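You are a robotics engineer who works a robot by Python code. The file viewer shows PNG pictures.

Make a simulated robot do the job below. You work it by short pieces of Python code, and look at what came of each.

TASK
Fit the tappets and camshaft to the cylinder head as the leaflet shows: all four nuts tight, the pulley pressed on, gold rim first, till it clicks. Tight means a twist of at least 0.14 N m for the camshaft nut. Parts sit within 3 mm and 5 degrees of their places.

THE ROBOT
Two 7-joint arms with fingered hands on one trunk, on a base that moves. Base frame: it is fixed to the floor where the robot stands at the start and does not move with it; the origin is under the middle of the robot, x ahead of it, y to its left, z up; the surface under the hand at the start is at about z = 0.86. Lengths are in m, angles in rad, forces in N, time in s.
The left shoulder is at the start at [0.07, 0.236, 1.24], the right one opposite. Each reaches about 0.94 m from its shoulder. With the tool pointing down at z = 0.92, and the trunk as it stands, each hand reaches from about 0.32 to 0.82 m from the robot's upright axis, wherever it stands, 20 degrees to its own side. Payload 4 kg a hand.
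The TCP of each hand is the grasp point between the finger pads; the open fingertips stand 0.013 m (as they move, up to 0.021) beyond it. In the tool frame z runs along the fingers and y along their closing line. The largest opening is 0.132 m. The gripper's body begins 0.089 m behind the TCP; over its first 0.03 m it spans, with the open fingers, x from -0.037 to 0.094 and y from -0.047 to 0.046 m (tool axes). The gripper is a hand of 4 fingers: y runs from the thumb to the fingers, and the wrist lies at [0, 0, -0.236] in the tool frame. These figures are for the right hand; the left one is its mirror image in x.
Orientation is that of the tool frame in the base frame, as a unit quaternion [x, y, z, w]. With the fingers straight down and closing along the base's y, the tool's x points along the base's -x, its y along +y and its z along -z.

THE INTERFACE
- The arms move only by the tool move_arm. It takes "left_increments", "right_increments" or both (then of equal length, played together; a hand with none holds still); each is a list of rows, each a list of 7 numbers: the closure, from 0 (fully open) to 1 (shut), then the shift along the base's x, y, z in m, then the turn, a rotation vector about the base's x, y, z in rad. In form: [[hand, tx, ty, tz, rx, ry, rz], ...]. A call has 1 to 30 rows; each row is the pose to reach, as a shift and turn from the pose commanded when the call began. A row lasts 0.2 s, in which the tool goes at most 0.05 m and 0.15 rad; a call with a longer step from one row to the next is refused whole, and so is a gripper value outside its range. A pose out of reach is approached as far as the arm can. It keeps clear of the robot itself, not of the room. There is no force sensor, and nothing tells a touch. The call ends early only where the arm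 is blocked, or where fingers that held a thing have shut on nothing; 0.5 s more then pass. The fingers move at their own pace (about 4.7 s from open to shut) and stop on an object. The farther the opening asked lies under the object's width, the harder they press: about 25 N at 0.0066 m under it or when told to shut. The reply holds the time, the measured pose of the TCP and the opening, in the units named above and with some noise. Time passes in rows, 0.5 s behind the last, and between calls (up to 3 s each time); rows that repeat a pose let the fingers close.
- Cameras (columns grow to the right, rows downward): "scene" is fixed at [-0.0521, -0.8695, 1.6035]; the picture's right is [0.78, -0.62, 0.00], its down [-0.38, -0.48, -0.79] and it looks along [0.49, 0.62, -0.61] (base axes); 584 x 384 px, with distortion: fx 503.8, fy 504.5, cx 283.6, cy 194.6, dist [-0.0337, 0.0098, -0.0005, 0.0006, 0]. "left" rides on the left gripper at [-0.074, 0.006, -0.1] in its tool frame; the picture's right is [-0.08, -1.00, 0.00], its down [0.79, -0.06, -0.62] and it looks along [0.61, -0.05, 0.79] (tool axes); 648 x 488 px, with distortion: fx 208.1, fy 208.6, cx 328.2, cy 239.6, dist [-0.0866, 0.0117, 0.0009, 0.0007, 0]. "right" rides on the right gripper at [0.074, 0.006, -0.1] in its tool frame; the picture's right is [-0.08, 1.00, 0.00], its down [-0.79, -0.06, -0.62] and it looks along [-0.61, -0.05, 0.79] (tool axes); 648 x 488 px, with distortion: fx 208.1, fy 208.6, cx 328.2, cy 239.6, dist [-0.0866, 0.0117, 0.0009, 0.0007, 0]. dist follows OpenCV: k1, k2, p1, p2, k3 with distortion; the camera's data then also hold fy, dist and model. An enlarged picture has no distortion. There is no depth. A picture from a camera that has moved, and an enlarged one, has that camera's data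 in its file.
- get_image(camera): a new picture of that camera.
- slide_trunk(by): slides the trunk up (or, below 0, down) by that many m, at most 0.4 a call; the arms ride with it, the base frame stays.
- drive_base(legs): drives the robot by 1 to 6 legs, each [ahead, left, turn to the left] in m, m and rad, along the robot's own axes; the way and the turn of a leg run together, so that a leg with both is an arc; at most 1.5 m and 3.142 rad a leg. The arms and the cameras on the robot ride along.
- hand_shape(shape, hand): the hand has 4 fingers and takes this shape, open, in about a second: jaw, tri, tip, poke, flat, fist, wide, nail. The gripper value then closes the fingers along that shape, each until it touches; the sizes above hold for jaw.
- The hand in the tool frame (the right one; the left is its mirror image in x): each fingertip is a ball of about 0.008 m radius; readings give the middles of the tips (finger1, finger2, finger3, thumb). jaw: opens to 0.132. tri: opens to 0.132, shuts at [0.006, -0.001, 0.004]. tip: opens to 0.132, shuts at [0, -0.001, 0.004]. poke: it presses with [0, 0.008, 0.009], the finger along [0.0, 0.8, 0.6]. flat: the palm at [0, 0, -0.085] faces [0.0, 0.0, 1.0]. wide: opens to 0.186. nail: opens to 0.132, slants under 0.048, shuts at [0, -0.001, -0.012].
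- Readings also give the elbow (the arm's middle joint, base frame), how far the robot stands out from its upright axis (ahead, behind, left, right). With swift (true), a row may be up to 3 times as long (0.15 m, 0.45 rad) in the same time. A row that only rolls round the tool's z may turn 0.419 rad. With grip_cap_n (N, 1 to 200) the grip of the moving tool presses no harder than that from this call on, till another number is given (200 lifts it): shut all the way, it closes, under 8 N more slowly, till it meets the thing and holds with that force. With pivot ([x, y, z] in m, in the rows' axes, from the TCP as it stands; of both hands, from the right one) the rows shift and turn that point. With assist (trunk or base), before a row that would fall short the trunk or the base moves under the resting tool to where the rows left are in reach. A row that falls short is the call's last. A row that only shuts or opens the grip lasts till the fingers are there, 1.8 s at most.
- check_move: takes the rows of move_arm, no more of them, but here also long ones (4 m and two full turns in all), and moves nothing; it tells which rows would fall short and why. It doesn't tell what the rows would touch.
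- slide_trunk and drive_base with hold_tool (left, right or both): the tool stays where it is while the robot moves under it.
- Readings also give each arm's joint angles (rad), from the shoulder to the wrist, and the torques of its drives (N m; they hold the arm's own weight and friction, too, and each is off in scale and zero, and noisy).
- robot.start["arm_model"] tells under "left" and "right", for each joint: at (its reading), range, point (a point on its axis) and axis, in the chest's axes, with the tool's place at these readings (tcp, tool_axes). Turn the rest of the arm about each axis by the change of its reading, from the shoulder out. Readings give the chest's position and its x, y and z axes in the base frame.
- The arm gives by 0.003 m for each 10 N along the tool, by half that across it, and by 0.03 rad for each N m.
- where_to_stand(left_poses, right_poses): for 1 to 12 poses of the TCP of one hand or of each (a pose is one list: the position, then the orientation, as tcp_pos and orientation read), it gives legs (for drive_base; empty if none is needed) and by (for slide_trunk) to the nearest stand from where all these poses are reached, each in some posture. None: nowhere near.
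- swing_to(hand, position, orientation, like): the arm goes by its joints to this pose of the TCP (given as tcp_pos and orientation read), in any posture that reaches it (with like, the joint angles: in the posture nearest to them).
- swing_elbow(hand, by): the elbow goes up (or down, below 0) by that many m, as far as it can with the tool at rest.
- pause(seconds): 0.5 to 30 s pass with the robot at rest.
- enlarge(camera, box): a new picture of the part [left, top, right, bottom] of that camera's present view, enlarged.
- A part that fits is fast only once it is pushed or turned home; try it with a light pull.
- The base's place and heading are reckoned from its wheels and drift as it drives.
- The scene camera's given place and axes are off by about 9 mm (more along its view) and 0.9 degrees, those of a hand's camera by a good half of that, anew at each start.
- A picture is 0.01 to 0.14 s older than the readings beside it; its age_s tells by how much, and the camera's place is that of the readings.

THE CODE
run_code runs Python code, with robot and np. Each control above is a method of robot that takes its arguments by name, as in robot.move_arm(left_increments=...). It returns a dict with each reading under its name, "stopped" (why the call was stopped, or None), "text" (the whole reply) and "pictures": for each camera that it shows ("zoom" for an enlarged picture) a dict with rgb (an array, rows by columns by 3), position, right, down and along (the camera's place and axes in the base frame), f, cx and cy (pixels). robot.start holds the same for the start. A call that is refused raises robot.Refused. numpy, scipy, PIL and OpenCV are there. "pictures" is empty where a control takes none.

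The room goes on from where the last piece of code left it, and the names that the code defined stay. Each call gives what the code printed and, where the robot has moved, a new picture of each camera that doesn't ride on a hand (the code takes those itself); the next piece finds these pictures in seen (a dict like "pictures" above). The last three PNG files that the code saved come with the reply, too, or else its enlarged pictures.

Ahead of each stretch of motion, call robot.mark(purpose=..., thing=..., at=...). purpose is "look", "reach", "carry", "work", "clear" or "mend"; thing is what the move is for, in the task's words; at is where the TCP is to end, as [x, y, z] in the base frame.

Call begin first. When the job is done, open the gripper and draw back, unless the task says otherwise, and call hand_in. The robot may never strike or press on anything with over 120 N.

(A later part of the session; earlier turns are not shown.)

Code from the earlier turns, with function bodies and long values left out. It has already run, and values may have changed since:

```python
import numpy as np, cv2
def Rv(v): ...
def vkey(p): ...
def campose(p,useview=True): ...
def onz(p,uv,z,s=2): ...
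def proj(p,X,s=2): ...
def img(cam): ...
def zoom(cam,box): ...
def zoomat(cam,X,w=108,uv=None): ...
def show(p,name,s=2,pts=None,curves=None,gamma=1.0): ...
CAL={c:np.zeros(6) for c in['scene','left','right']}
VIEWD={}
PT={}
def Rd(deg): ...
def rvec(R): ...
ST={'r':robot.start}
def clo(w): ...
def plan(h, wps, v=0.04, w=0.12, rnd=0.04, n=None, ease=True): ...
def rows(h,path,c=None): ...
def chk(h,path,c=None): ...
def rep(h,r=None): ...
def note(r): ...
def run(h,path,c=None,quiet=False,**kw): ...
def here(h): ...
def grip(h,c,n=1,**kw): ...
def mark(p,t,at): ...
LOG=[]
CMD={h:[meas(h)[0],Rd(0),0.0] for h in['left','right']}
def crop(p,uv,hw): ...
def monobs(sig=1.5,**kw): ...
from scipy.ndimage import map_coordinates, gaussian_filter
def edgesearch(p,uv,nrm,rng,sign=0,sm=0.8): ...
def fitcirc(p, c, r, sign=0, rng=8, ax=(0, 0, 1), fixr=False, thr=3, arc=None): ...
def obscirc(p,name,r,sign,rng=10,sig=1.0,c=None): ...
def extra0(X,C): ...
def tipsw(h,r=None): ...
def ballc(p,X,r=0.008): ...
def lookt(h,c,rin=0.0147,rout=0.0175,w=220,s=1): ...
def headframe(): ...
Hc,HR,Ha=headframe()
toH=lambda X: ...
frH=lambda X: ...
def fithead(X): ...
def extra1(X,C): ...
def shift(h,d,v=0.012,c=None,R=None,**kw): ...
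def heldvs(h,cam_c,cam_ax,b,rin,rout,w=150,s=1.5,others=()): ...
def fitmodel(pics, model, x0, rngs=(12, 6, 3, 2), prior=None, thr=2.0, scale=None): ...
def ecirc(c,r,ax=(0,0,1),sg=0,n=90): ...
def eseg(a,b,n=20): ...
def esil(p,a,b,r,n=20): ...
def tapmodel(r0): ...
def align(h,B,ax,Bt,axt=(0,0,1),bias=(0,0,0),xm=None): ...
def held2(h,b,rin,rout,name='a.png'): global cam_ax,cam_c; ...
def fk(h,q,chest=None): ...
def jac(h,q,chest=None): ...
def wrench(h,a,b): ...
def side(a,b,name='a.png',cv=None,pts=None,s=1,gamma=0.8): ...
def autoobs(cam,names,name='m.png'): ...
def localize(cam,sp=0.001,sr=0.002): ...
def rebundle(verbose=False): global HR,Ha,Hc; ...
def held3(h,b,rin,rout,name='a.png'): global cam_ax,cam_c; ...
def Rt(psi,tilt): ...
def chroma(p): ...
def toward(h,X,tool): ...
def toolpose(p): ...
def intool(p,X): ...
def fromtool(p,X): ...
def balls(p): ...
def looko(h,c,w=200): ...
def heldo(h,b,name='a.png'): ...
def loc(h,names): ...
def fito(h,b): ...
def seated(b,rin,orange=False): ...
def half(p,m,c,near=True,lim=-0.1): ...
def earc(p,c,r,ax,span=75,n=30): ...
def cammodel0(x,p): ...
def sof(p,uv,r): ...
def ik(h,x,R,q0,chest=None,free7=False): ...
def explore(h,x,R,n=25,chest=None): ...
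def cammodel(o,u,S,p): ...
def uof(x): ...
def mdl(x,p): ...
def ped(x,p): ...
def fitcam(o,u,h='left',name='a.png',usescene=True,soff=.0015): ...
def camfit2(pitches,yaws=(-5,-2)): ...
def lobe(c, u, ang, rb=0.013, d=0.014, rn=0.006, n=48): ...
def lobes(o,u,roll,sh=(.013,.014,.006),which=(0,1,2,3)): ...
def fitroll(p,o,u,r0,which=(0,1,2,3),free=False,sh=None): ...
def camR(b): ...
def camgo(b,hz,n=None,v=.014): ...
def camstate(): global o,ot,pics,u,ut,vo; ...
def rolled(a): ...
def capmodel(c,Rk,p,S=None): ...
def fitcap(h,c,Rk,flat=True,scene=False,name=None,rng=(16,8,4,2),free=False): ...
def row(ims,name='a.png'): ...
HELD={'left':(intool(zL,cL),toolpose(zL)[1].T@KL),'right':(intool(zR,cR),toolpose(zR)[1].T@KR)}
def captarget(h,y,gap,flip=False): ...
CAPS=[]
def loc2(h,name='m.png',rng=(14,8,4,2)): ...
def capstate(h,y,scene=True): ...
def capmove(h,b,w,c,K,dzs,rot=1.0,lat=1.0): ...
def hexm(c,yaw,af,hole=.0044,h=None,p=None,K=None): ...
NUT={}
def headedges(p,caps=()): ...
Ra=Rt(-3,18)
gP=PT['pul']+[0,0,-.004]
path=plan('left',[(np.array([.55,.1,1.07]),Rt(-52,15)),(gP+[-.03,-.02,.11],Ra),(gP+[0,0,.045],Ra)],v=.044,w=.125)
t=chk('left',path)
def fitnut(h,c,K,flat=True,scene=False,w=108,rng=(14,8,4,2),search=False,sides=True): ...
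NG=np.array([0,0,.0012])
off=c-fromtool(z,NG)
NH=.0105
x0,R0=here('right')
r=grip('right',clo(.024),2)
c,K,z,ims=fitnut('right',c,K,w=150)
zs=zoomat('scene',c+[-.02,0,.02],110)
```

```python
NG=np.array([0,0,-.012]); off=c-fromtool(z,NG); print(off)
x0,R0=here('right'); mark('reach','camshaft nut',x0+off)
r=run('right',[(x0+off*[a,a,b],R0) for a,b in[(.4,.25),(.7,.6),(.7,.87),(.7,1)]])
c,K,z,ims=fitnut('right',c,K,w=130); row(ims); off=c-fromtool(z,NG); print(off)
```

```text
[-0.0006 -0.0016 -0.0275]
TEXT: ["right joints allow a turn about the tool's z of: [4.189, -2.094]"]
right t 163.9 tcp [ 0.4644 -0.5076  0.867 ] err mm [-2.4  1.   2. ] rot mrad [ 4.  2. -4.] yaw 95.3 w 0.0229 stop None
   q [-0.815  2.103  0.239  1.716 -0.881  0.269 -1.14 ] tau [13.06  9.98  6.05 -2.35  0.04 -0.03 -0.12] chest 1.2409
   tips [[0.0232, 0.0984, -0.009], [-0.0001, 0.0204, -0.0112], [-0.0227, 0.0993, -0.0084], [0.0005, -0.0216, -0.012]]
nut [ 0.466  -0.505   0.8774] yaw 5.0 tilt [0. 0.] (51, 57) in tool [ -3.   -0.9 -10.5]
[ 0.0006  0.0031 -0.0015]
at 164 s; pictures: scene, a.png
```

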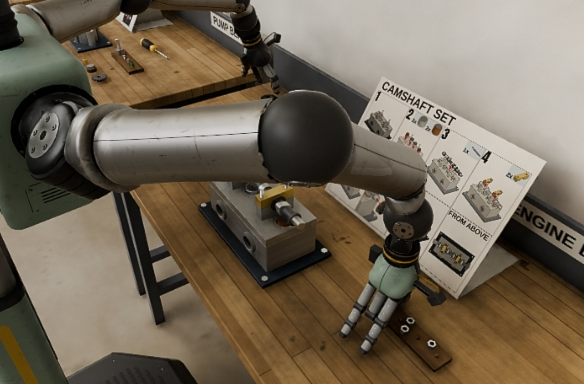

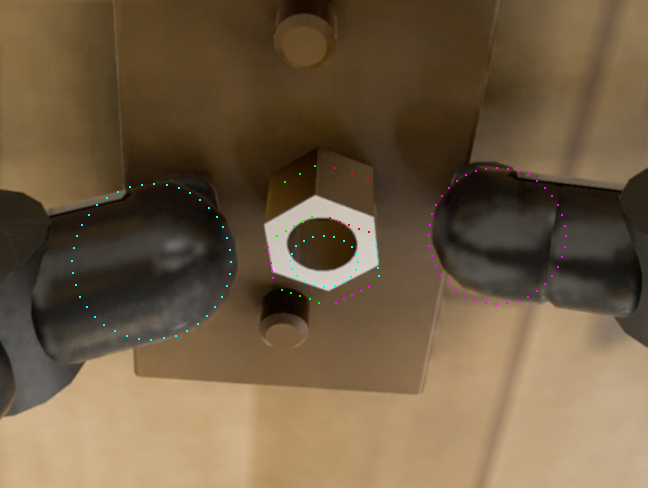

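```python
def coarse(p,models,R=45,step=1):
    a=gaussian_filter(p['rgb'].astype(float),(1.5,1.5,0)); gy,gx=np.gradient(a,axis=(0,1)); H,W=a.shape[:2]; best=(-1,)
    d=np.arange(-R,R+1,step); DU,DV=np.meshgrid(d,d)
    for i,m in enumerate(models):
        C=np.concatenate([q[0] for q in m]); T=np.concatenate([q[1] for q in m]); uv=proj(p,C,1); tg=proj(p,C+1e-4*T,1)-uv; n=np.c_[tg[:,1],-tg[:,0]]; n/=np.linalg.norm(n,axis=1)[:,None]+1e-12
        U=np.clip(np.round(uv[:,0]).astype(int)[:,None,None]+DU,0,W-1); V=np.clip(np.round(uv[:,1]).astype(int)[:,None,None]+DV,0,H-1)
        S=np.sqrt(np.linalg.norm(gx[V,U]*n[:,0,None,None,None]+gy[V,U]*n[:,1,None,None,None],axis=3)).mean(0); j=np.unravel_index(S.argmax(),S.shape)
        if S[j]>best[0]: best=(S[j],i,np.array([DU[j],DV[j]]))
    return best
fitnut0=fitnut
def fitnut(h,c,K,w=120,yaws=(0,),**kw):
    z=zoomat(h,c-[0,0,.004],w); Ks=[Rv([0,0,np.radians(a)])@K for a in yaws]
    s,i,duv=coarse(z,[hexm(c,0,.0133,.0042,K=k_) for k_ in Ks],step=2)
    c=onz(z,proj(z,c,1)+duv,c[2],1); return fitnut0(h,c,Ks[i],w=w,rng=(6,4,2),**kw)
c,K,z,ims=fitnut('right',c+[0,0,.001],K,w=130); row(ims); off=c-fromtool(z,NG); print(off)
```

```text
nut [ 0.4663 -0.5079  0.8776] yaw 5.3 tilt [ 0.  -0.3] (117, 139) in tool [ -0.1  -0.9 -10.7]
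[ 0.0009  0.0001 -0.0013]
at 164 s; pictures: a.png
```

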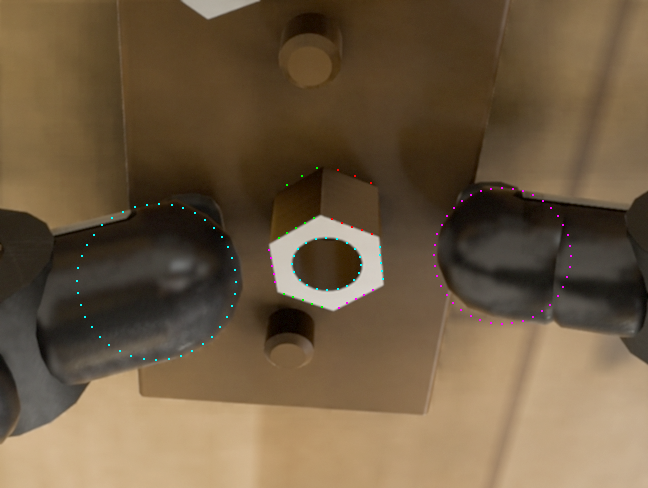

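```python
x0,R0=here('right'); x0=x0+[.0008,0,-.0005]
r=run('right',[(x0,R0),(x0,R0)],[clo(.022),clo(.0095)],grip_cap_n=200)
c,K,z,ims=fitnut('right',c,K,w=130); row(ims)
```

```text
TEXT: ["right joints allow a turn about the tool's z of: [4.189, -2.094]"]
right t 165.4 tcp [ 0.4646 -0.5077  0.8666] err mm [-3.   0.9  2.1] rot mrad [ 4.  2. -4.] yaw 95.3 w 0.0094 stop None
   q [-0.817  2.105  0.239  1.714 -0.88   0.269 -1.141] tau [12.56 10.23  6.28 -2.55 -0.03  0.04 -0.08] chest 1.2409
   tips [[0.0233, 0.0896, -0.0022], [0.0003, 0.0111, -0.0121], [-0.023, 0.0902, -0.0027], [0.0002, -0.0158, -0.0136]]
nut [ 0.4659 -0.5073  0.8792] yaw 5.8 tilt [-2.1 -1.3] (84, 112) in tool [ -0.9  -0.4 -12.6]
at 165 s; pictures: scene, a.png
```

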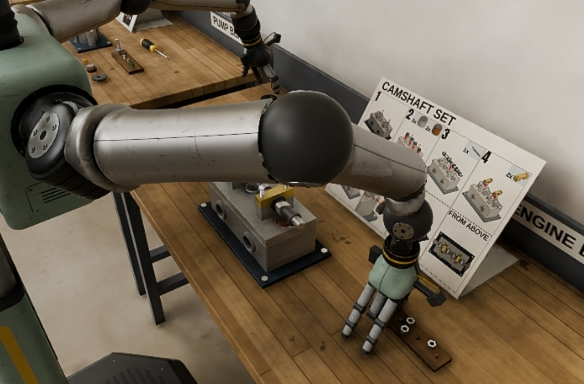

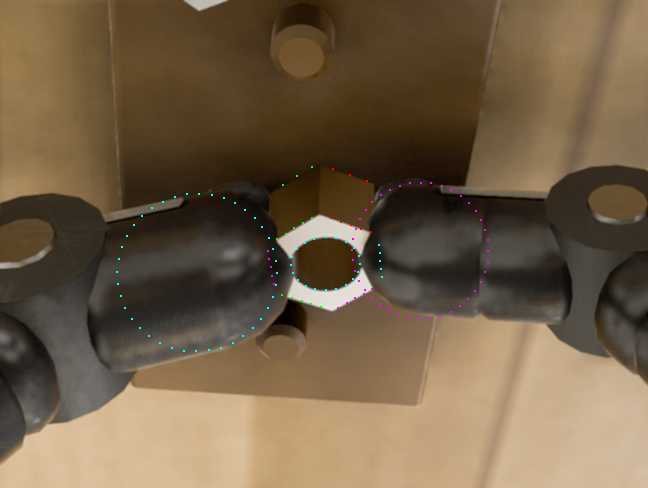

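```python
x0,R0=here('right'); mark('carry','camshaft nut',PT['sFR'])
r=run('right',[(x0+[0,0,dz],R0) for dz in(.004,.012,.02,.028)],clo(.006))
c,K,z,ims=fitnut('right',fromtool(img('right'),[0,-.0004,-.011]),K,w=120,flat=False); row(ims)
```

```text
TEXT: ["right joints allow a turn about the tool's z of: [4.189, -2.094]"]
right t 166.7 tcp [ 0.4662 -0.5056  0.8928] err mm [-1.4  3.   0.3] rot mrad [ 4.  2. -4.] yaw 95.3 w 0.0083 stop None
   q [-0.73   2.107  0.222  1.733 -0.935  0.298 -1.147] tau [11.85 11.76  6.79 -2.93  0.02  0.12 -0.07] chest 1.2409
   tips [[0.0236, 0.0785, 0.0034], [-0.0003, 0.0109, -0.0114], [-0.0236, 0.0796, 0.0032], [0.0002, -0.0158, -0.0136]]
nut [ 0.466  -0.5061  0.9053] yaw 5.3 tilt [-2.9 -1.3] (84, 107) in tool [ -1.   -0.1 -11.7]
at 167 s; pictures: scene, a.png
```

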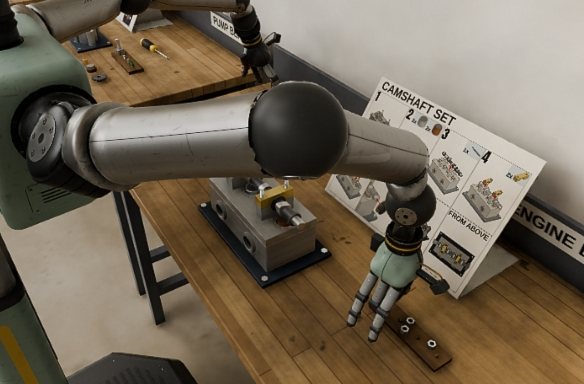

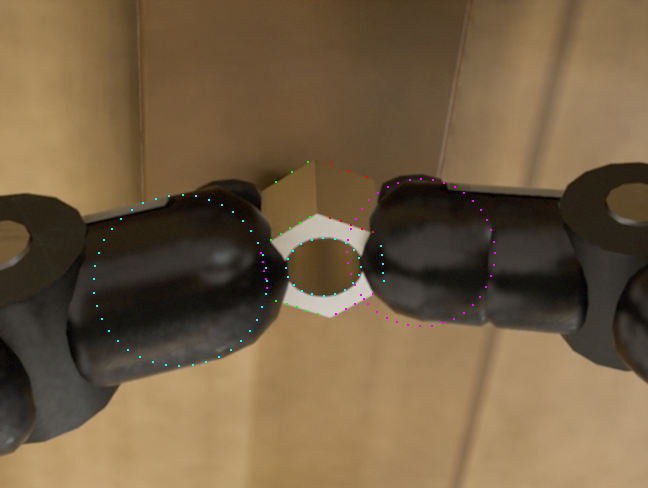

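```python
def nutmodel(c,K,p,held):
    # K's x axis: a flat's normal; held: unit vector of the pinch line or None
    R_=.0133/np.sqrt(3); t=campose(p)[0]-c; m=[]; V=lambda a,z=0:c+K@np.array([np.cos(a)*R_,np.sin(a)*R_,z]); far=lambda n:eseg(c+[1,0,0],c+[1,1,0],n)
    for j in range(6):
        a=j*np.pi/3; nrm=K@[np.cos(a),np.sin(a),0]; A,B=V(a-np.pi/6),V(a+np.pi/6)
        m.append(eseg(.88*A+.12*B,.12*A+.88*B,10))
        A,B=V(a-np.pi/6,-NH),V(a+np.pi/6,-NH); m.append(eseg(.88*A+.12*B,.12*A+.88*B,8))
        m.append(eseg(V(a+np.pi/6,-.001),V(a+np.pi/6,-NH+.001),8))
    m.append(ecirc(c,.0042,K[:,2],0,40)); return np.concatenate([q[0] for q in m]),np.concatenate([q[1] for q in m])
def nutvis(c,K,p,held,hole=True):
    C,T=nutmodel(c,K,p,held); t=campose(p)[0]-c; t[2]=0; t/=np.linalg.norm(t); d=C-c; top=d@K[:,2]>-.0005; dh=d*[1,1,0]; rr=np.linalg.norm(dh,axis=1)
    ok=top|(dh@t>.1*rr)
    if held is not None: ok&=np.abs(d@held)<np.where(top,.0037,.0055)
    if not hole: ok&=(rr>.005)&~((dh@t<0)&(np.abs(np.cross(dh,t)[:,2])<.0045))
    return ok
def fitnut2(h,c,K,held=True,scene=False,hole=True,yaws=(0,),tiltsd=.02,w=110,R=30,zsd=.003):
    z=zoomat(h,c-[0,0,.006],w); pics=[z]; hv=toolpose(z)[1][:,1] if held else None
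    zs=zoomat('scene',c-[0,0,.005],97); zs['rs']=.5
    if scene: pics.append(zs)
    Ks=[Rv([0,0,np.radians(a)])@K for a in yaws]; ms=[]
    for k_ in Ks:
        C,T=nutmodel(c,k_,z,hv); ok=nutvis(c,k_,z,hv,hole); ms.append([(C[ok],T[ok],0)])
    s,i,duv=coarse(z,ms,R,2); K=Ks[i]; c=onz(z,proj(z,c,1)+duv,c[2],1)
    vis={p['cam']:nutvis(c,K,p,hv,hole) for p in pics}
    def mdl(x,p):
        C,T=nutmodel(x[:3],Rv(x[3:6])@K,p,hv); ok=vis[p['cam']]; return [(C[ok],T[ok],0)]
    x,k=fitmodel(pics,mdl,np.r_[c,0,0,0],rngs=(6,4,2),prior=lambda x:np.r_[(Rv(x[3:6])@K)[:2,2]/tiltsd,(x[2]-c[2])/zsd],scale=[1e-3]*3+[.05]*3,thr=1.0)
    c=x[:3]; K2=Rv(x[3:6])@K
    print('nut H',(toH(c)*1000).round(2),'yaw',round(np.degrees(np.arctan2(K2[1,0],K2[0,0])),1),'tilt',np.degrees(K2[:2,2]).round(1),k,'in tool',(intool(z,c)*1000).round(1))
    vis.setdefault('scene',nutvis(c,K,zs,hv,hole))
    ims=[show(z,None,1,curves=[mdl(x,z)[0][0]],gamma=.7),show(crop(zs,proj(zs,c-[0,0,.006],1),81),None,3,curves=[mdl(x,zs)[0][0][::2]],gamma=.8)]
    return c,K2,z,ims
c,K,z,ims=fitnut2('right',c-[0,0,.0007],Rv([0,0,np.radians(5.3)]))
HELD['right']=(intool(z,c),toolpose(z)[1].T@K)
x0,R0=here('right'); BR=np.array([-.001,.0015,.0012])
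xt=PT['sFR']+[0,0,.008]-BR
path=plan('right',[(x0+[-.002,.02,.11],Rd(140)),(np.array([.45,-.33,1.065]),Rd(200)),(xt+[0,0,.022],Rd(234)),(xt,Rd(238))],v=.035,w=.14,rnd=.03)
t=chk('right',path); print(len(path),t); assert 'every row' in t
r=run('right',path)
loc2('right')
p=img('right'); c,K,z,ims=fitnut2('right',fromtool(p,HELD['right'][0]),toolpose(p)[1]@HELD['right'][1]); c,K,z,ims=fitnut2('right',c,K,scene=True,R=2); row(ims)
```

```text
nut H [  78.96 -334.01  -56.56] yaw 5.3 tilt [-2.9 -1.3] (78, 101) in tool [ -1.1  -0.1 -11.7]
20 every row is in reach
TEXT: ["right joints allow a turn about the tool's z of: [5.76, -0.175]"]
right t 171.2 tcp [ 0.4381 -0.2302  1.0379] err mm [-1.  2.  2.] rot mrad [ 3. -1.  3.] yaw -121.8 w 0.0078 stop None
   q [-0.667  2.424  0.803  2.201 -1.112  0.457 -2.824] tau [13.41  4.92  6.25 -3.71  0.04  0.08 -0.06] chest 1.2404
   tips [[0.0236, 0.0785, 0.0034], [-0.0003, 0.0109, -0.0114], [-0.023, 0.0776, 0.0024], [0.0003, -0.0152, -0.0125]]
view corr [ 0.4 -0.4 -2.7  6.1  6.4 -2.4] (318, 503)
nut H [ 24.61 -64.71  85.23] yaw 148.0 tilt [ 2.3 -1.1] (77, 98) in tool [ -1.3  -0.4 -10.9]
nut H [ 24.51 -64.86  85.02] yaw 148.0 tilt [ 2.3 -1. ] (98, 135) in tool [ -1.5  -0.4 -10.7]
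at 171 s; pictures: scene, m.png, a.png
```

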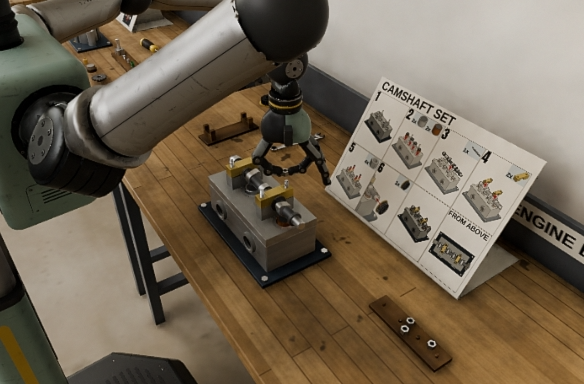

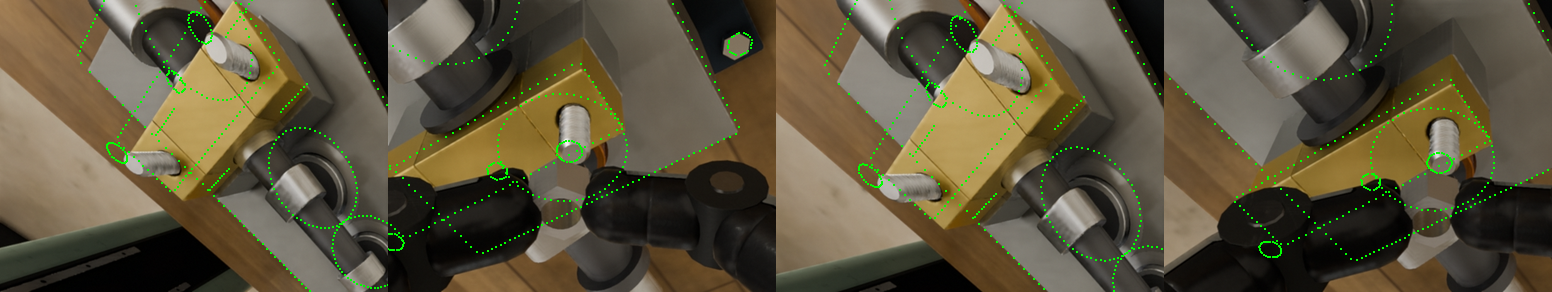

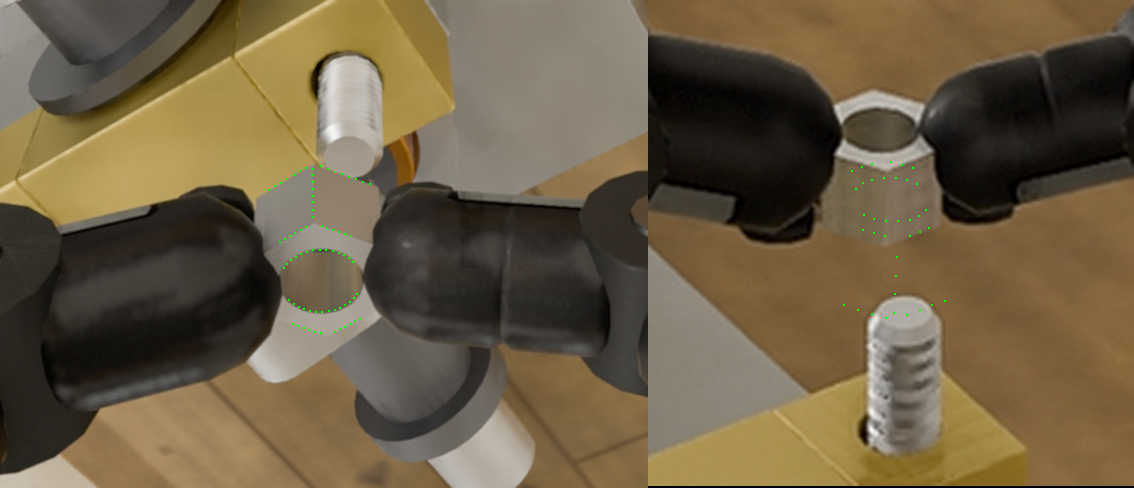

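```python
def loccoarse(h,R=8,st=1.6):
    z=zoom(h,[110,30,540,354]); k=vkey(z); VIEWD.pop(k,None)
    E=headedges(z,CAPS); C=np.concatenate([m[0] for m in E]); T=np.concatenate([m[1] for m in E]); t,R_=campose(z); f=((C-t)@R_)[:,2]>.03; C=C[f];T=T[f]
    a=gaussian_filter(z['rgb'].astype(float),(1.5,1.5,0)); gy,gx=np.gradient(a,axis=(0,1)); H,W=a.shape[:2]
    uv=proj(z,C,1); f=(uv[:,0]>20)&(uv[:,0]<W-20)&(uv[:,1]>20)&(uv[:,1]<H-20); C=C[f];T=T[f];uv=uv[f]
    tg=proj(z,C+1e-4*T,1)-uv; n=np.c_[tg[:,1],-tg[:,0]]; n/=np.linalg.norm(n,axis=1)[:,None]
    def score(D):
        c=(C[None]-t-D[:,None])@R_; U=np.clip(np.round(c[...,0]/c[...,2]*z['f']+z['cx']).astype(int),0,W-1); V=np.clip(np.round(c[...,1]/c[...,2]*z['f']+z['cy']).astype(int),0,H-1)
        return np.sqrt(np.linalg.norm(gx[V,U]*n[None,:,0,None]+gy[V,U]*n[None,:,1,None],axis=2)).mean(1)
    g=np.arange(-R,R+.01,st)*.001; D=np.stack(np.meshgrid(g,g,g),-1).reshape(-1,3); d=D[score(D).argmax()]
    g=np.arange(-2,2.01,.5)*.001; D=d+np.stack(np.meshgrid(g,g,g),-1).reshape(-1,3); d=D[score(D).argmax()]
    VIEWD[k]=np.r_[d,0,0,0]; return d
def loc3(h,name=None): d=loccoarse(h); loc2(h,name,rng=(8,4,2))
loc3('right','m.png')
def nutstate(scene=True,**kw):
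    global c,K,z
    p=img('right'); c,K,z,ims=fitnut2('right',fromtool(p,HELD['right'][0]),toolpose(p)[1]@HELD['right'][1],**kw)
    if scene: c,K,z,ims=fitnut2('right',c,K,scene=True,R=0,**{k:v for k,v in kw.items() if k!='yaws'})
    row(ims)
nutstate(tiltsd=.01)
```

```text
view corr [ 1.   3.4  0.8  0.2  0.1 -5.1] (523, 827)
nut H [ 25.35 -61.2   88.69] yaw 147.9 tilt [ 1.9 -0.6] (75, 101) in tool [ -1.3  -0.4 -10.9]
nut H [ 25.25 -61.35  88.51] yaw 147.8 tilt [ 1.9 -0.7] (96, 133) in tool [ -1.5  -0.4 -10.7]
at 171 s; pictures: m.png, a.png
```

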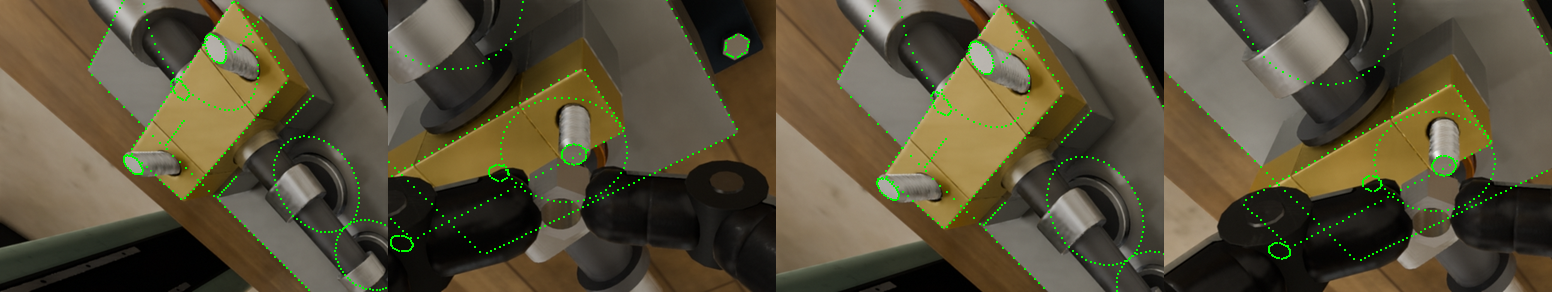

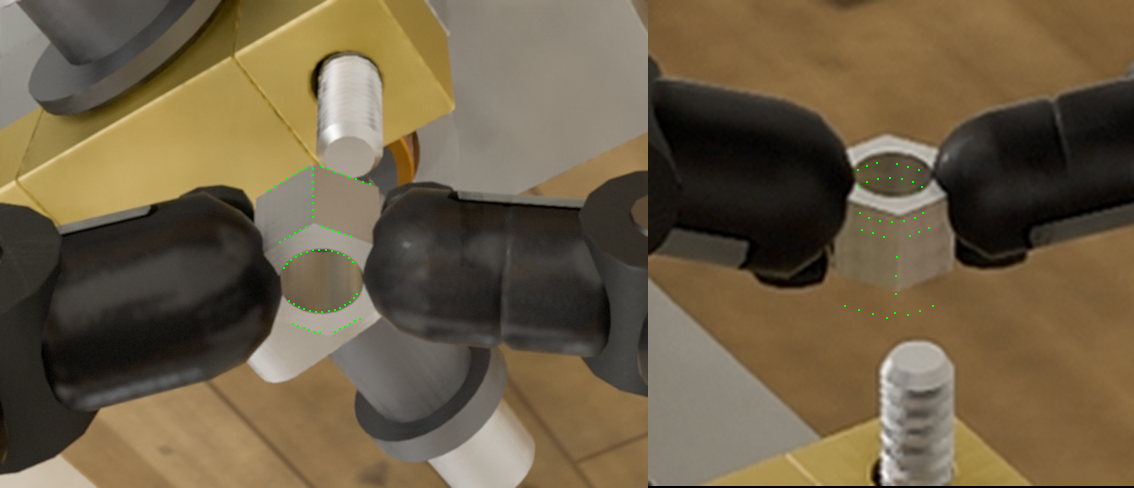

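```python
NH=.0103; AF=.013
def nutmodel(c,K,p,held):
    R_=AF/np.sqrt(3); m=[]; V=lambda a,z=0:c+K@np.array([np.cos(a)*R_,np.sin(a)*R_,z])
    for j in range(6):
        a=j*np.pi/3; A,B=V(a-np.pi/6),V(a+np.pi/6)
        m.append(eseg(.88*A+.12*B,.12*A+.88*B,10))
        A,B=V(a-np.pi/6,-NH),V(a+np.pi/6,-NH); m.append(eseg(.88*A+.12*B,.12*A+.88*B,8))
        m.append(eseg(V(a+np.pi/6,-.001),V(a+np.pi/6,-NH+.001),8))
    m.append(ecirc(c,.00415,K[:,2],0,40)); return np.concatenate([q[0] for q in m]),np.concatenate([q[1] for q in m])
HELD['right']=(np.array([0,-.0003,-.0128]),HELD['right'][1])
nutstate(tiltsd=.02); HELD['right']=(intool(z,c),toolpose(z)[1].T@K)
def nutoff(s): o=toH(c-K[:,2]*NH)-toH(PT[s]); print('foot off',(o*1000).round(2)); return o
o=nutoff('sFR')
```

```text
nut H [ 26.38 -59.72  90.79] yaw 147.7 tilt [ 1.9 -0.6] (80, 103) in tool [  0.5  -0.2 -13. ]
nut H [ 26.32 -59.85  90.68] yaw 148.0 tilt [ 1.9 -0.7] (145, 179) in tool [  0.4  -0.1 -12.8]
foot off [-2.03  2.26 13.21]
at 171 s; pictures: a.png
```

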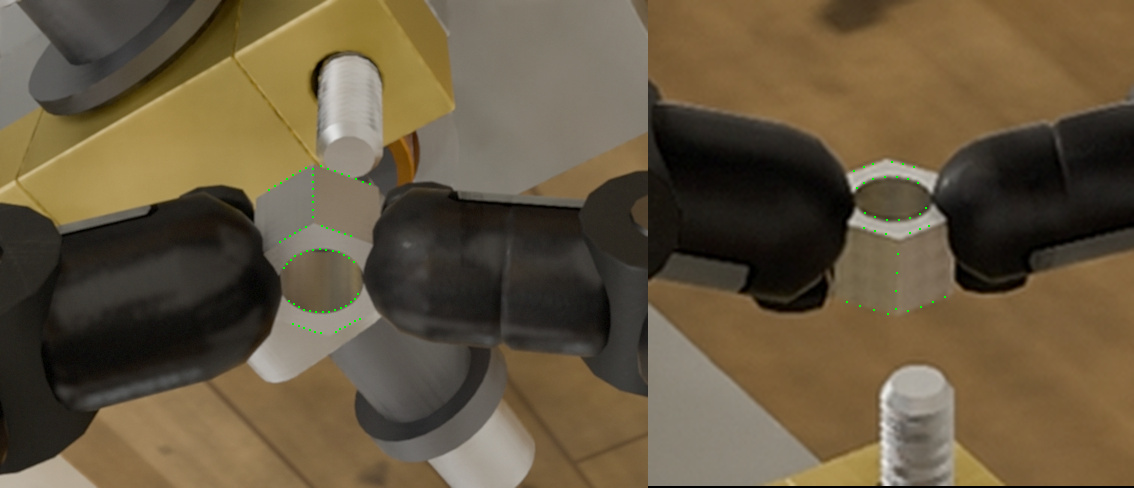

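```python
x0,R0=here('right'); d=-HR@np.r_[o[:2],0]*.85
r=run('right',[(x0+d*a+[0,0,-dz],R0) for a,dz in((.7,.004),(1,.009),(1,.0112))])
loc3('right'); nutstate(); o=nutoff('sFR')
```

```text
TEXT: ["right joints allow a turn about the tool's z of: [5.76, -0.175]"]
right t 172.9 tcp [ 0.4386 -0.2326  1.026 ] err mm [-2.1  1.7  1.3] rot mrad [ 1. -2.  3.] yaw -121.8 w 0.0078 stop None
   q [-0.691  2.426  0.785  2.199 -1.093  0.424 -2.827] tau [13.47  3.94  6.03 -3.07 -0.09  0.1  -0.09] chest 1.2402
   tips [[0.0236, 0.0785, 0.0034], [-0.0003, 0.0109, -0.0114], [-0.023, 0.0776, 0.0024], [0.0003, -0.0152, -0.0125]]
view corr [-0.7  4.4  0.5  1.1  0.3  3.2] (489, 752)
nut H [ 28.01 -61.13  78.05] yaw 148.1 tilt [ 2.2 -0.4] (85, 104) in tool [  0.4  -0.1 -13. ]
nut H [ 27.97 -61.23  77.93] yaw 148.4 tilt [ 2.  -0.6] (136, 175) in tool [  0.3  -0.1 -12.9]
foot off [-0.4   0.85  0.46]
at 173 s; pictures: scene, a.png
```

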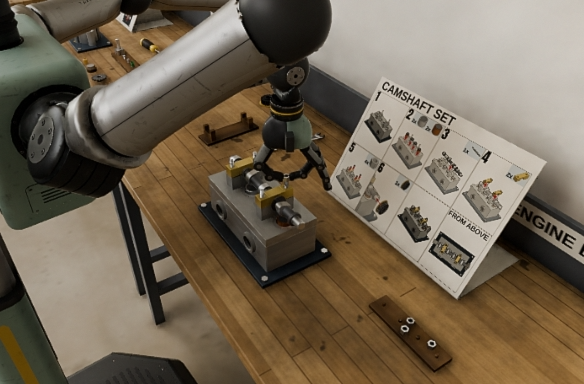

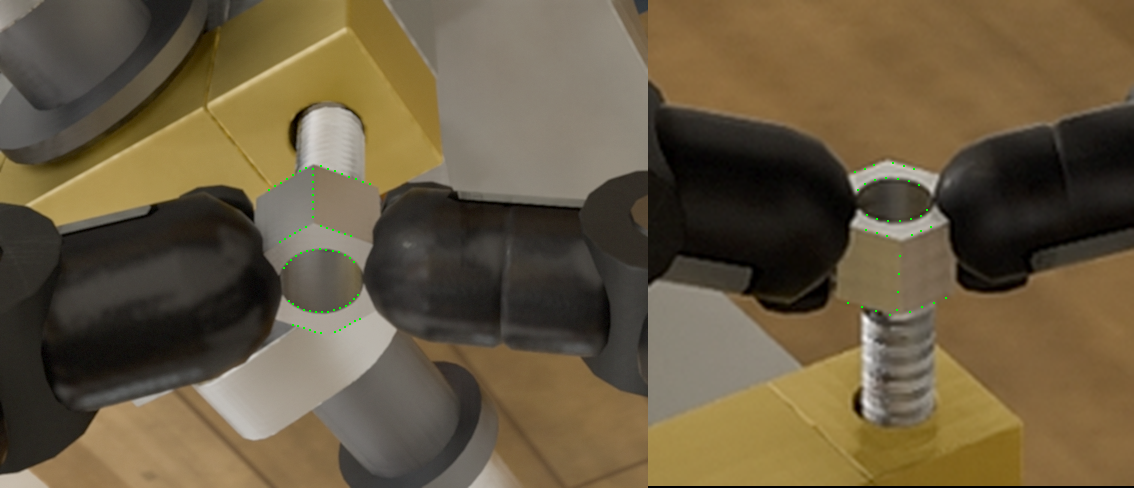

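```python
x0,R0=here('right'); d=-HR@np.r_[o[:2],0]
r=run('right',[(x0+d+[0,0,-dz],R0) for dz in(0,.0015,.0035)])
loc3('right'); nutstate(); o=nutoff('sFR'); print(wrench('right',LOG[-2],LOG[-1]))
```

```text
TEXT: ["right joints allow a turn about the tool's z of: [5.76, -0.175]"]
right t 174.0 tcp [ 0.4386 -0.233   1.0213] err mm [-2.4  2.2  0.1] rot mrad [ 1. -2.  3.] yaw -121.8 w 0.0078 stop None
   q [-0.695  2.423  0.778  2.201 -1.089  0.417 -2.829] tau [12.68  3.71  6.38 -2.97  0.08 -0.06 -0.1 ] chest 1.2402
   tips [[0.0236, 0.0785, 0.0034], [-0.0003, 0.0109, -0.0114], [-0.023, 0.0776, 0.0024], [0.0003, -0.0152, -0.0125]]
view corr [-0.3  2.9  1.4  1.2  0.   0.6] (499, 733)
nut H [ 28.09 -62.38  75.44] yaw 148.1 tilt [ 2.1 -0.5] (85, 104) in tool [  0.6  -0.1 -13.2]
nut H [ 27.94 -62.64  75.06] yaw 148.5 tilt [ 1.9 -0.5] (136, 175) in tool [  0.3  -0.1 -12.8]
foot off [-0.39 -0.57 -2.41]
[-0.01 -1.07  0.71  0.19  0.17 -0.01]
at 174 s; pictures: scene, a.png
```

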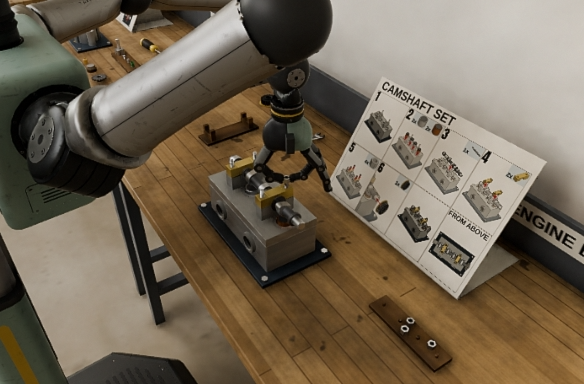

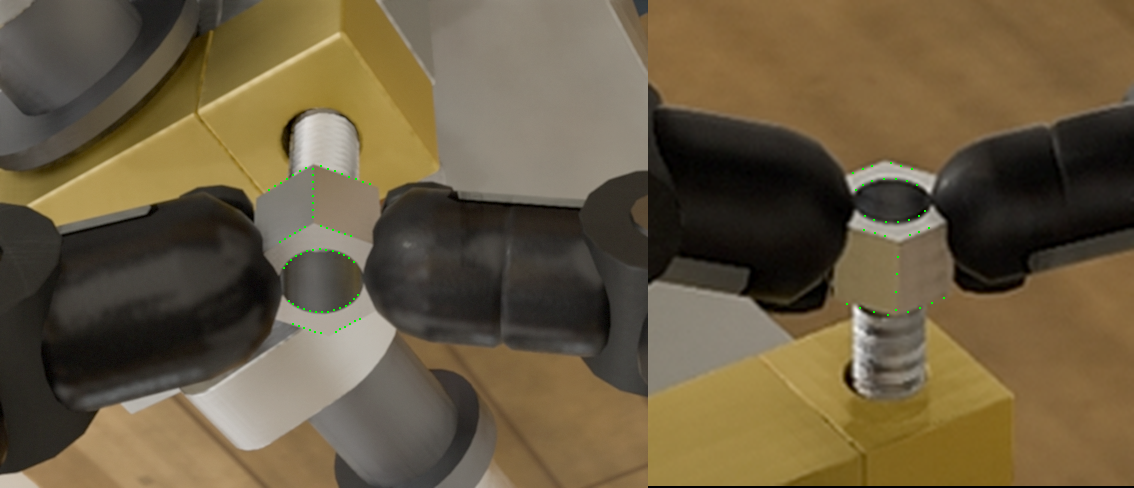

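```python
x0,R0=here('right'); d=-HR@np.r_[o[:2],0]*.7
r=run('right',[(x0+d+[0,0,-dz],R0) for dz in(.0012,.003)])
loc3('right'); nutstate(); o=nutoff('sFR'); print(wrench('right',LOG[-2],LOG[-1]))
```

```text
TEXT: ["right joints allow a turn about the tool's z of: [5.76, -0.175]"]
right t 174.6 tcp [ 0.4393 -0.2334  1.0196] err mm [-2.   1.4  1.4] rot mrad [ 1. -2.  3.] yaw -121.8 w 0.0078 stop None
   q [-0.702  2.424  0.777  2.201 -1.084  0.408 -2.827] tau [12.81  4.72  6.46 -3.06  0.06 -0.04 -0.05] chest 1.2402
   tips [[0.0236, 0.0785, 0.0034], [-0.0003, 0.0109, -0.0114], [-0.023, 0.0776, 0.0024], [0.0003, -0.0152, -0.0125]]
view corr [-1.   2.6  2.6  1.   1.3  0.6] (553, 801)
nut H [ 28.4  -62.68  72.21] yaw 148.2 tilt [ 2.  -0.7] (88, 105) in tool [  0.5  -0.1 -13. ]
nut H [ 28.31 -62.83  71.99] yaw 148.4 tilt [ 1.9 -0.8] (145, 177) in tool [  0.3  -0.1 -12.8]
foot off [-0.03 -0.71 -5.48]
[-0.88 -1.45  0.07  0.48 -0.26  0.05]
at 175 s; pictures: scene, a.png
```

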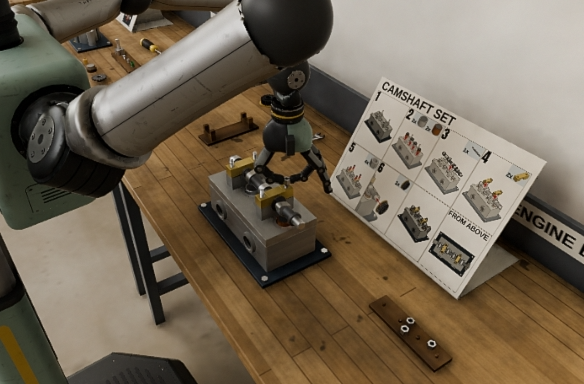

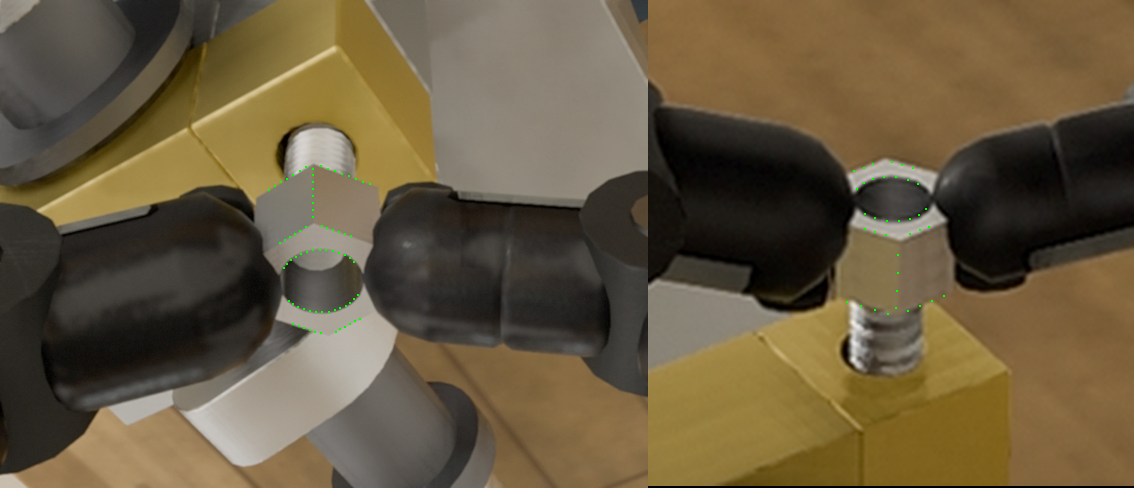

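```python
x0,R0=here('right'); d=-HR@np.r_[o[:2],0]*.7
r=run('right',[(x0+d+[0,0,-dz],R0) for dz in(.002,.004)])
x0,R0=here('right'); mark('clear','camshaft nut',x0+[0,0,.024])
r=run('right',[(x0,R0),(x0+[0,0,.008],R0),(x0+[0,0,.019],R0),(x0+[0,0,.024],R0)],clo(.024))
loc3('right')
def nutonstud(s,z0=None,yaw0=None,held=False,scene=True):
    global c,K,z
    P=PT[s]; z=zoomat('right',P-[0,0,.008],110); hv=toolpose(z)[1][:,1] if held else None
    cand=[(hz,yw) for hz in(np.arange(.060,.075,.001) if z0 is None else z0+np.arange(-2,2.1,.5)*.001) for yw in(range(0,60,5) if yaw0 is None else yaw0+np.arange(-30,30,5))]; ms=[]
    for hz,yw in cand:
        c_=np.r_[P[:2],Hc[2]+hz]; k_=Rv([0,0,np.radians(yw)]); C,T=nutmodel(c_,k_,z,hv); ok=nutvis(c_,k_,z,hv,False); ms.append([(C[ok],T[ok],0)])
    sc,i,duv=coarse(z,ms,4,2); hz,yw=cand[i]
    c,K,z,ims=fitnut2('right',np.r_[P[:2],Hc[2]+hz],Rv([0,0,np.radians(yw)]),held=held,scene=scene,hole=hz>.066,R=4,tiltsd=.005,zsd=.0005); row(ims)
nutonstud('sFR')
```

```text
TEXT: ["right joints allow a turn about the tool's z of: [5.76, -0.175]"]
right t 175.3 tcp [ 0.4397 -0.2337  1.0158] err mm [-1.7  0.6  1.6] rot mrad [ 1. -2.  3.] yaw -121.8 w 0.0078 stop None
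   q [-0.709  2.426  0.773  2.201 -1.079  0.4   -2.826] tau [12.82  4.13  6.22 -3.24  0.08 -0.07 -0.1 ] chest 1.2402
   tips [[0.0236, 0.0785, 0.0034], [-0.0003, 0.0109, -0.0114], [-0.023, 0.0776, 0.0024], [0.0003, -0.0152, -0.0125]]
TEXT: ["right joints allow a turn about the tool's z of: [5.76, -0.175]"]
right t 177.5 tcp [ 0.4395 -0.2334  1.0396] err mm [-1.9  0.9  1.4] rot mrad [ 1. -2.  4.] yaw -121.7 w 0.0244 stop None
   q [-0.654  2.428  0.785  2.194 -1.103  0.463 -2.834] tau [12.39  4.84  6.36 -3.92 -0.07  0.08 -0.03] chest 1.2402
   tips [[0.0229, 0.1024, -0.0124], [-0.0004, 0.0198, -0.0105], [-0.0228, 0.1003, -0.0105], [0.0002, -0.0226, -0.0133]]
view corr [-0.4  4.1  0.8  0.4  0.9  1.8] (544, 839)
nut H [ 28.02 -62.05  66.01] yaw 28.5 tilt [0.1 0. ] (184, 208) in tool [ 0.5 -0.2 13.1]
at 178 s; pictures: scene, a.png
```

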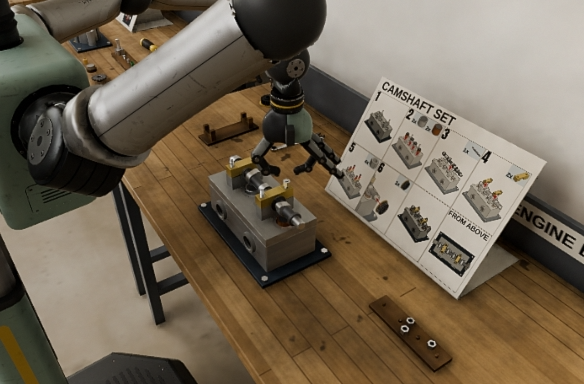

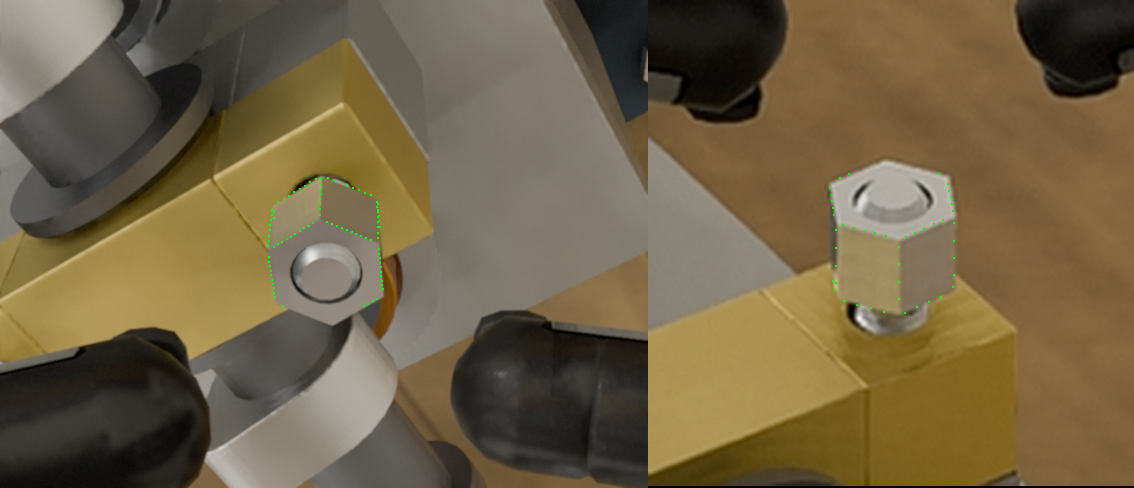

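```python
import glob, inspect
pr=img('right'); ps=img('scene'); show(pr,'a.png',2); show(ps,'b.png',2)
z=zoomat('scene',PT['sFR'],97); show(z,'c.png',1.5)
print(ST['r']['text'])
```

```text
clock: 177.5
left_tcp_pos: [0.7928, 0.321, 0.9241]
left_orientation: [0.027, 0.987, -0.005, 0.157]
left_grip_width: 0.0765
left_shape: tip
left_fingertips: [[-0.023, 0.1032, -0.013], [0.0, 0.045, 0.006], [0.0232, 0.1013, -0.0113], [-0.0001, -0.0477, 0.0037]]
left_joint angles: [1.712, 0.36, -2.197, 0.688, -0.956, 0.407, -2.683]
left_joint torques: [24.27, -1.59, 4.45, -4.59, 0.51, -0.18, -0.11]
left_elbow: [0.4028, 0.3335, 1.2713]
right_tcp_pos: [0.4395, -0.2334, 1.0396]
right_orientation: [0.874, 0.487, 0.001, 0.0]
right_grip_width: 0.0244
right_shape: nail
right_fingertips: [[0.0229, 0.1024, -0.0124], [-0.0004, 0.0198, -0.0105], [-0.0228, 0.1003, -0.0105], [0.0002, -0.0226, -0.0133]]
right_joint angles: [-0.654, 2.428, 0.785, 2.194, -1.103, 0.463, -2.834]
right_joint torques: [12.39, 4.84, 6.36, -3.92, -0.07, 0.08, -0.03]
right_elbow: [0.257, -0.4455, 1.4432]
right joints allow a turn about the tool's z of: [5.76, -0.175]
trunk travel left (down, up): [-0.719, 0.221]
robot x, y, heading: [-0.0019, -0.0007, -0.002]
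stands out: [0.851, 0.288, 0.436, 0.528]
chest position: [0.0053, -0.0006, 1.2402]
chest axes: [[1.0, 0.0, -0.004], [0.0, 1.0, 0.0001], [0.004, -0.0001, 1.0]]
at 178 s; pictures: a.png, b.png, c.png
```

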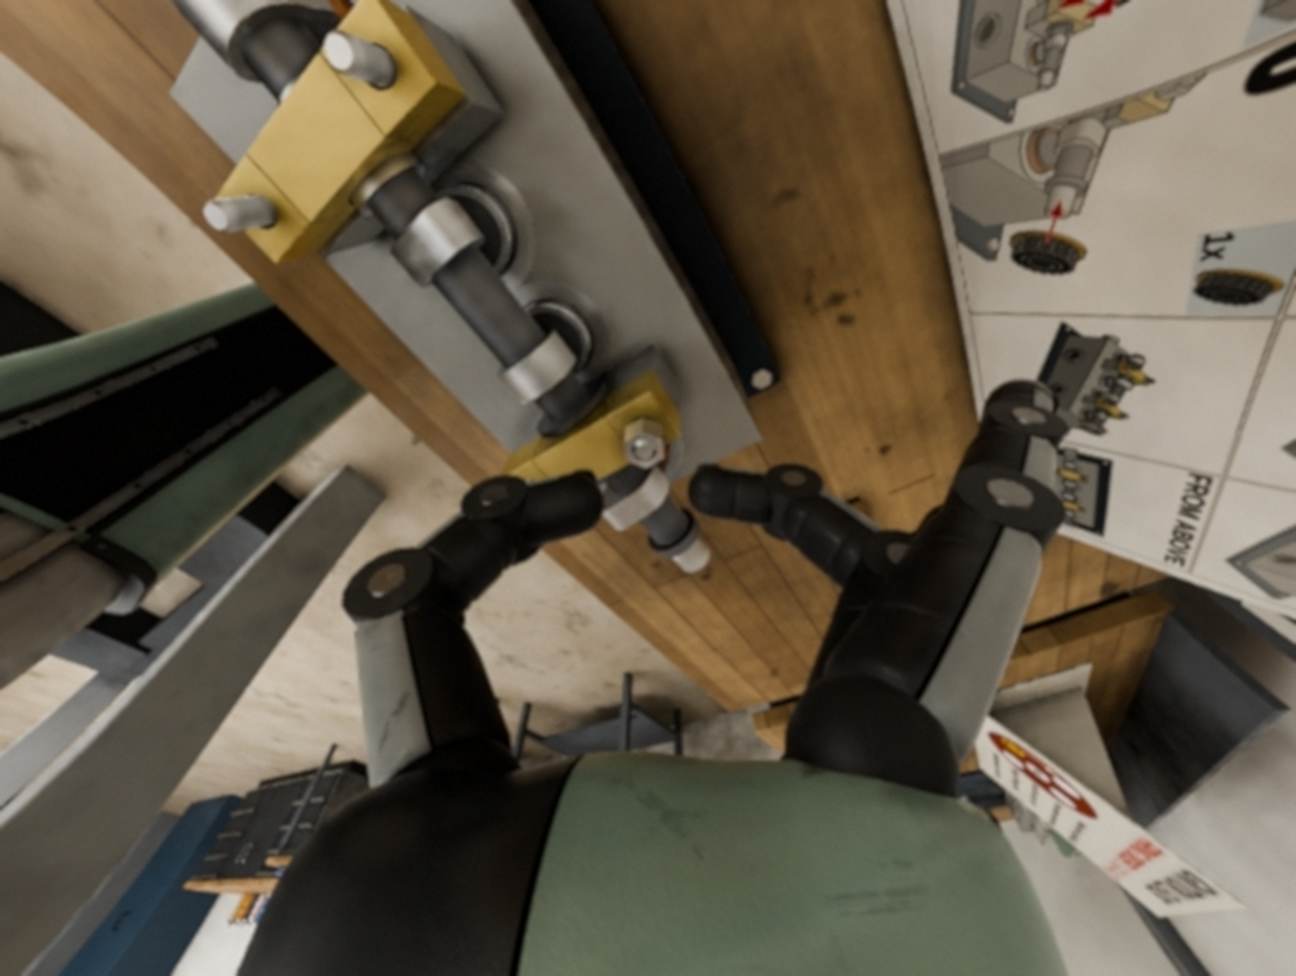

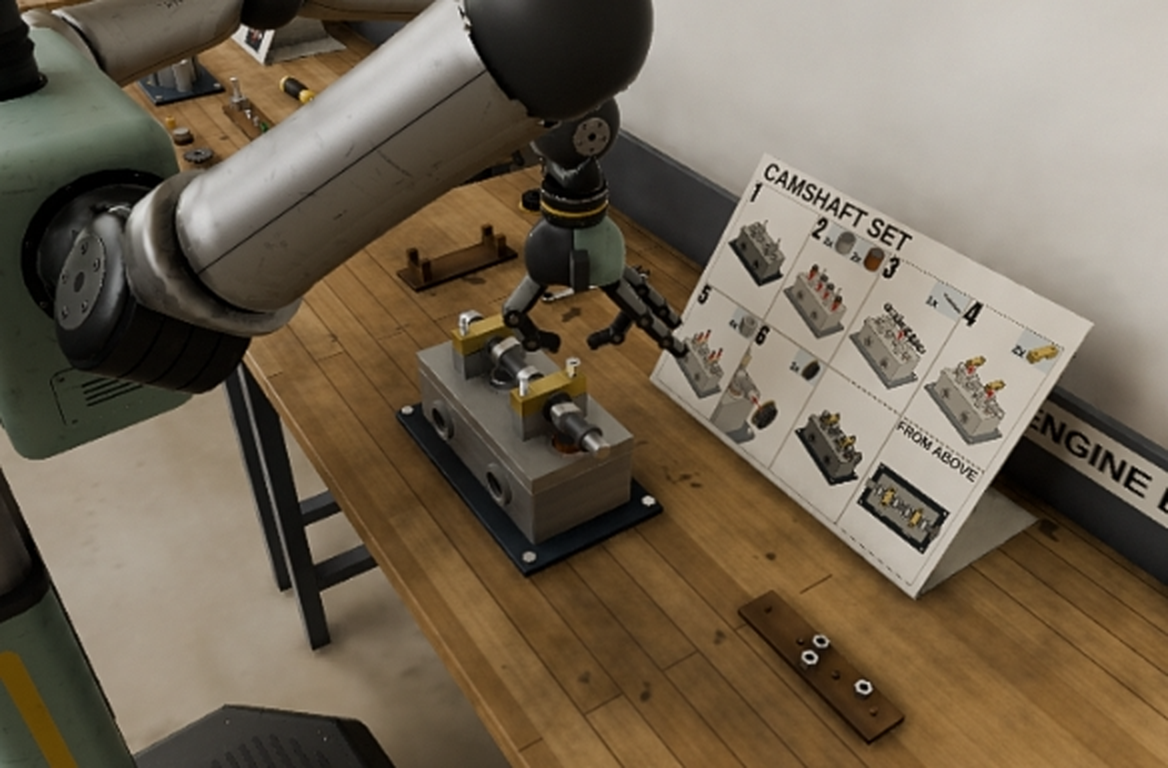

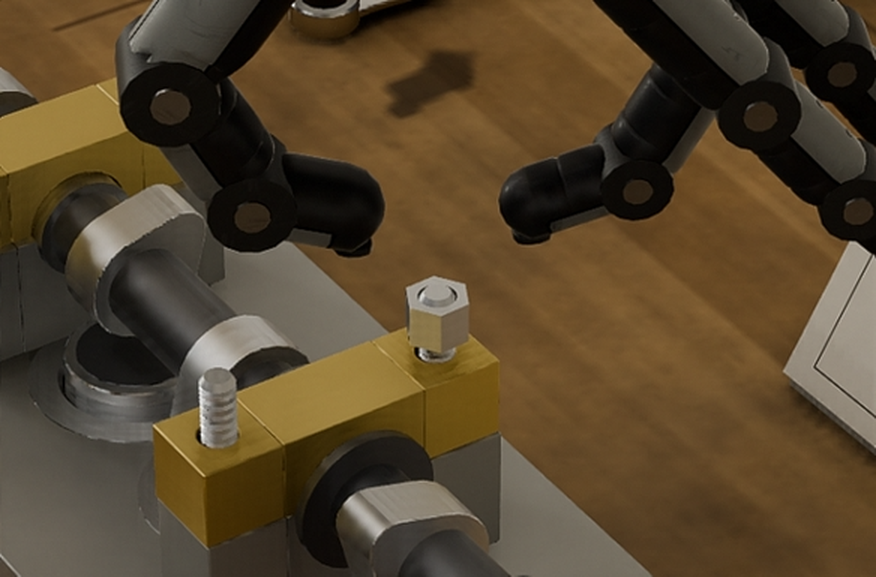

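```python
zs=zoomat('scene',PT['sNR'],97); q=crop(zs,proj(zs,PT['sNR']-[0,0,.008],1),50)
pts=[PT['sNR']-[0,0,k*.0025]+np.array([.78,-.62,0])*.007 for k in range(8)]
zr=zoomat('right',PT['sNL']-[0,0,.008],108)
row([show(q,None,5,pts=pts),show(zr,None,1)])
print(CMD['right'])
```

```text
[array([ 0.4414, -0.2343,  1.0382]), array([[ 0.5299,  0.848 ,  0.    ],
       [ 0.848 , -0.5299,  0.    ],
       [ 0.    ,  0.    , -1.    ]]), 0.8181818181818181]
at 178 s; pictures: a.png
```

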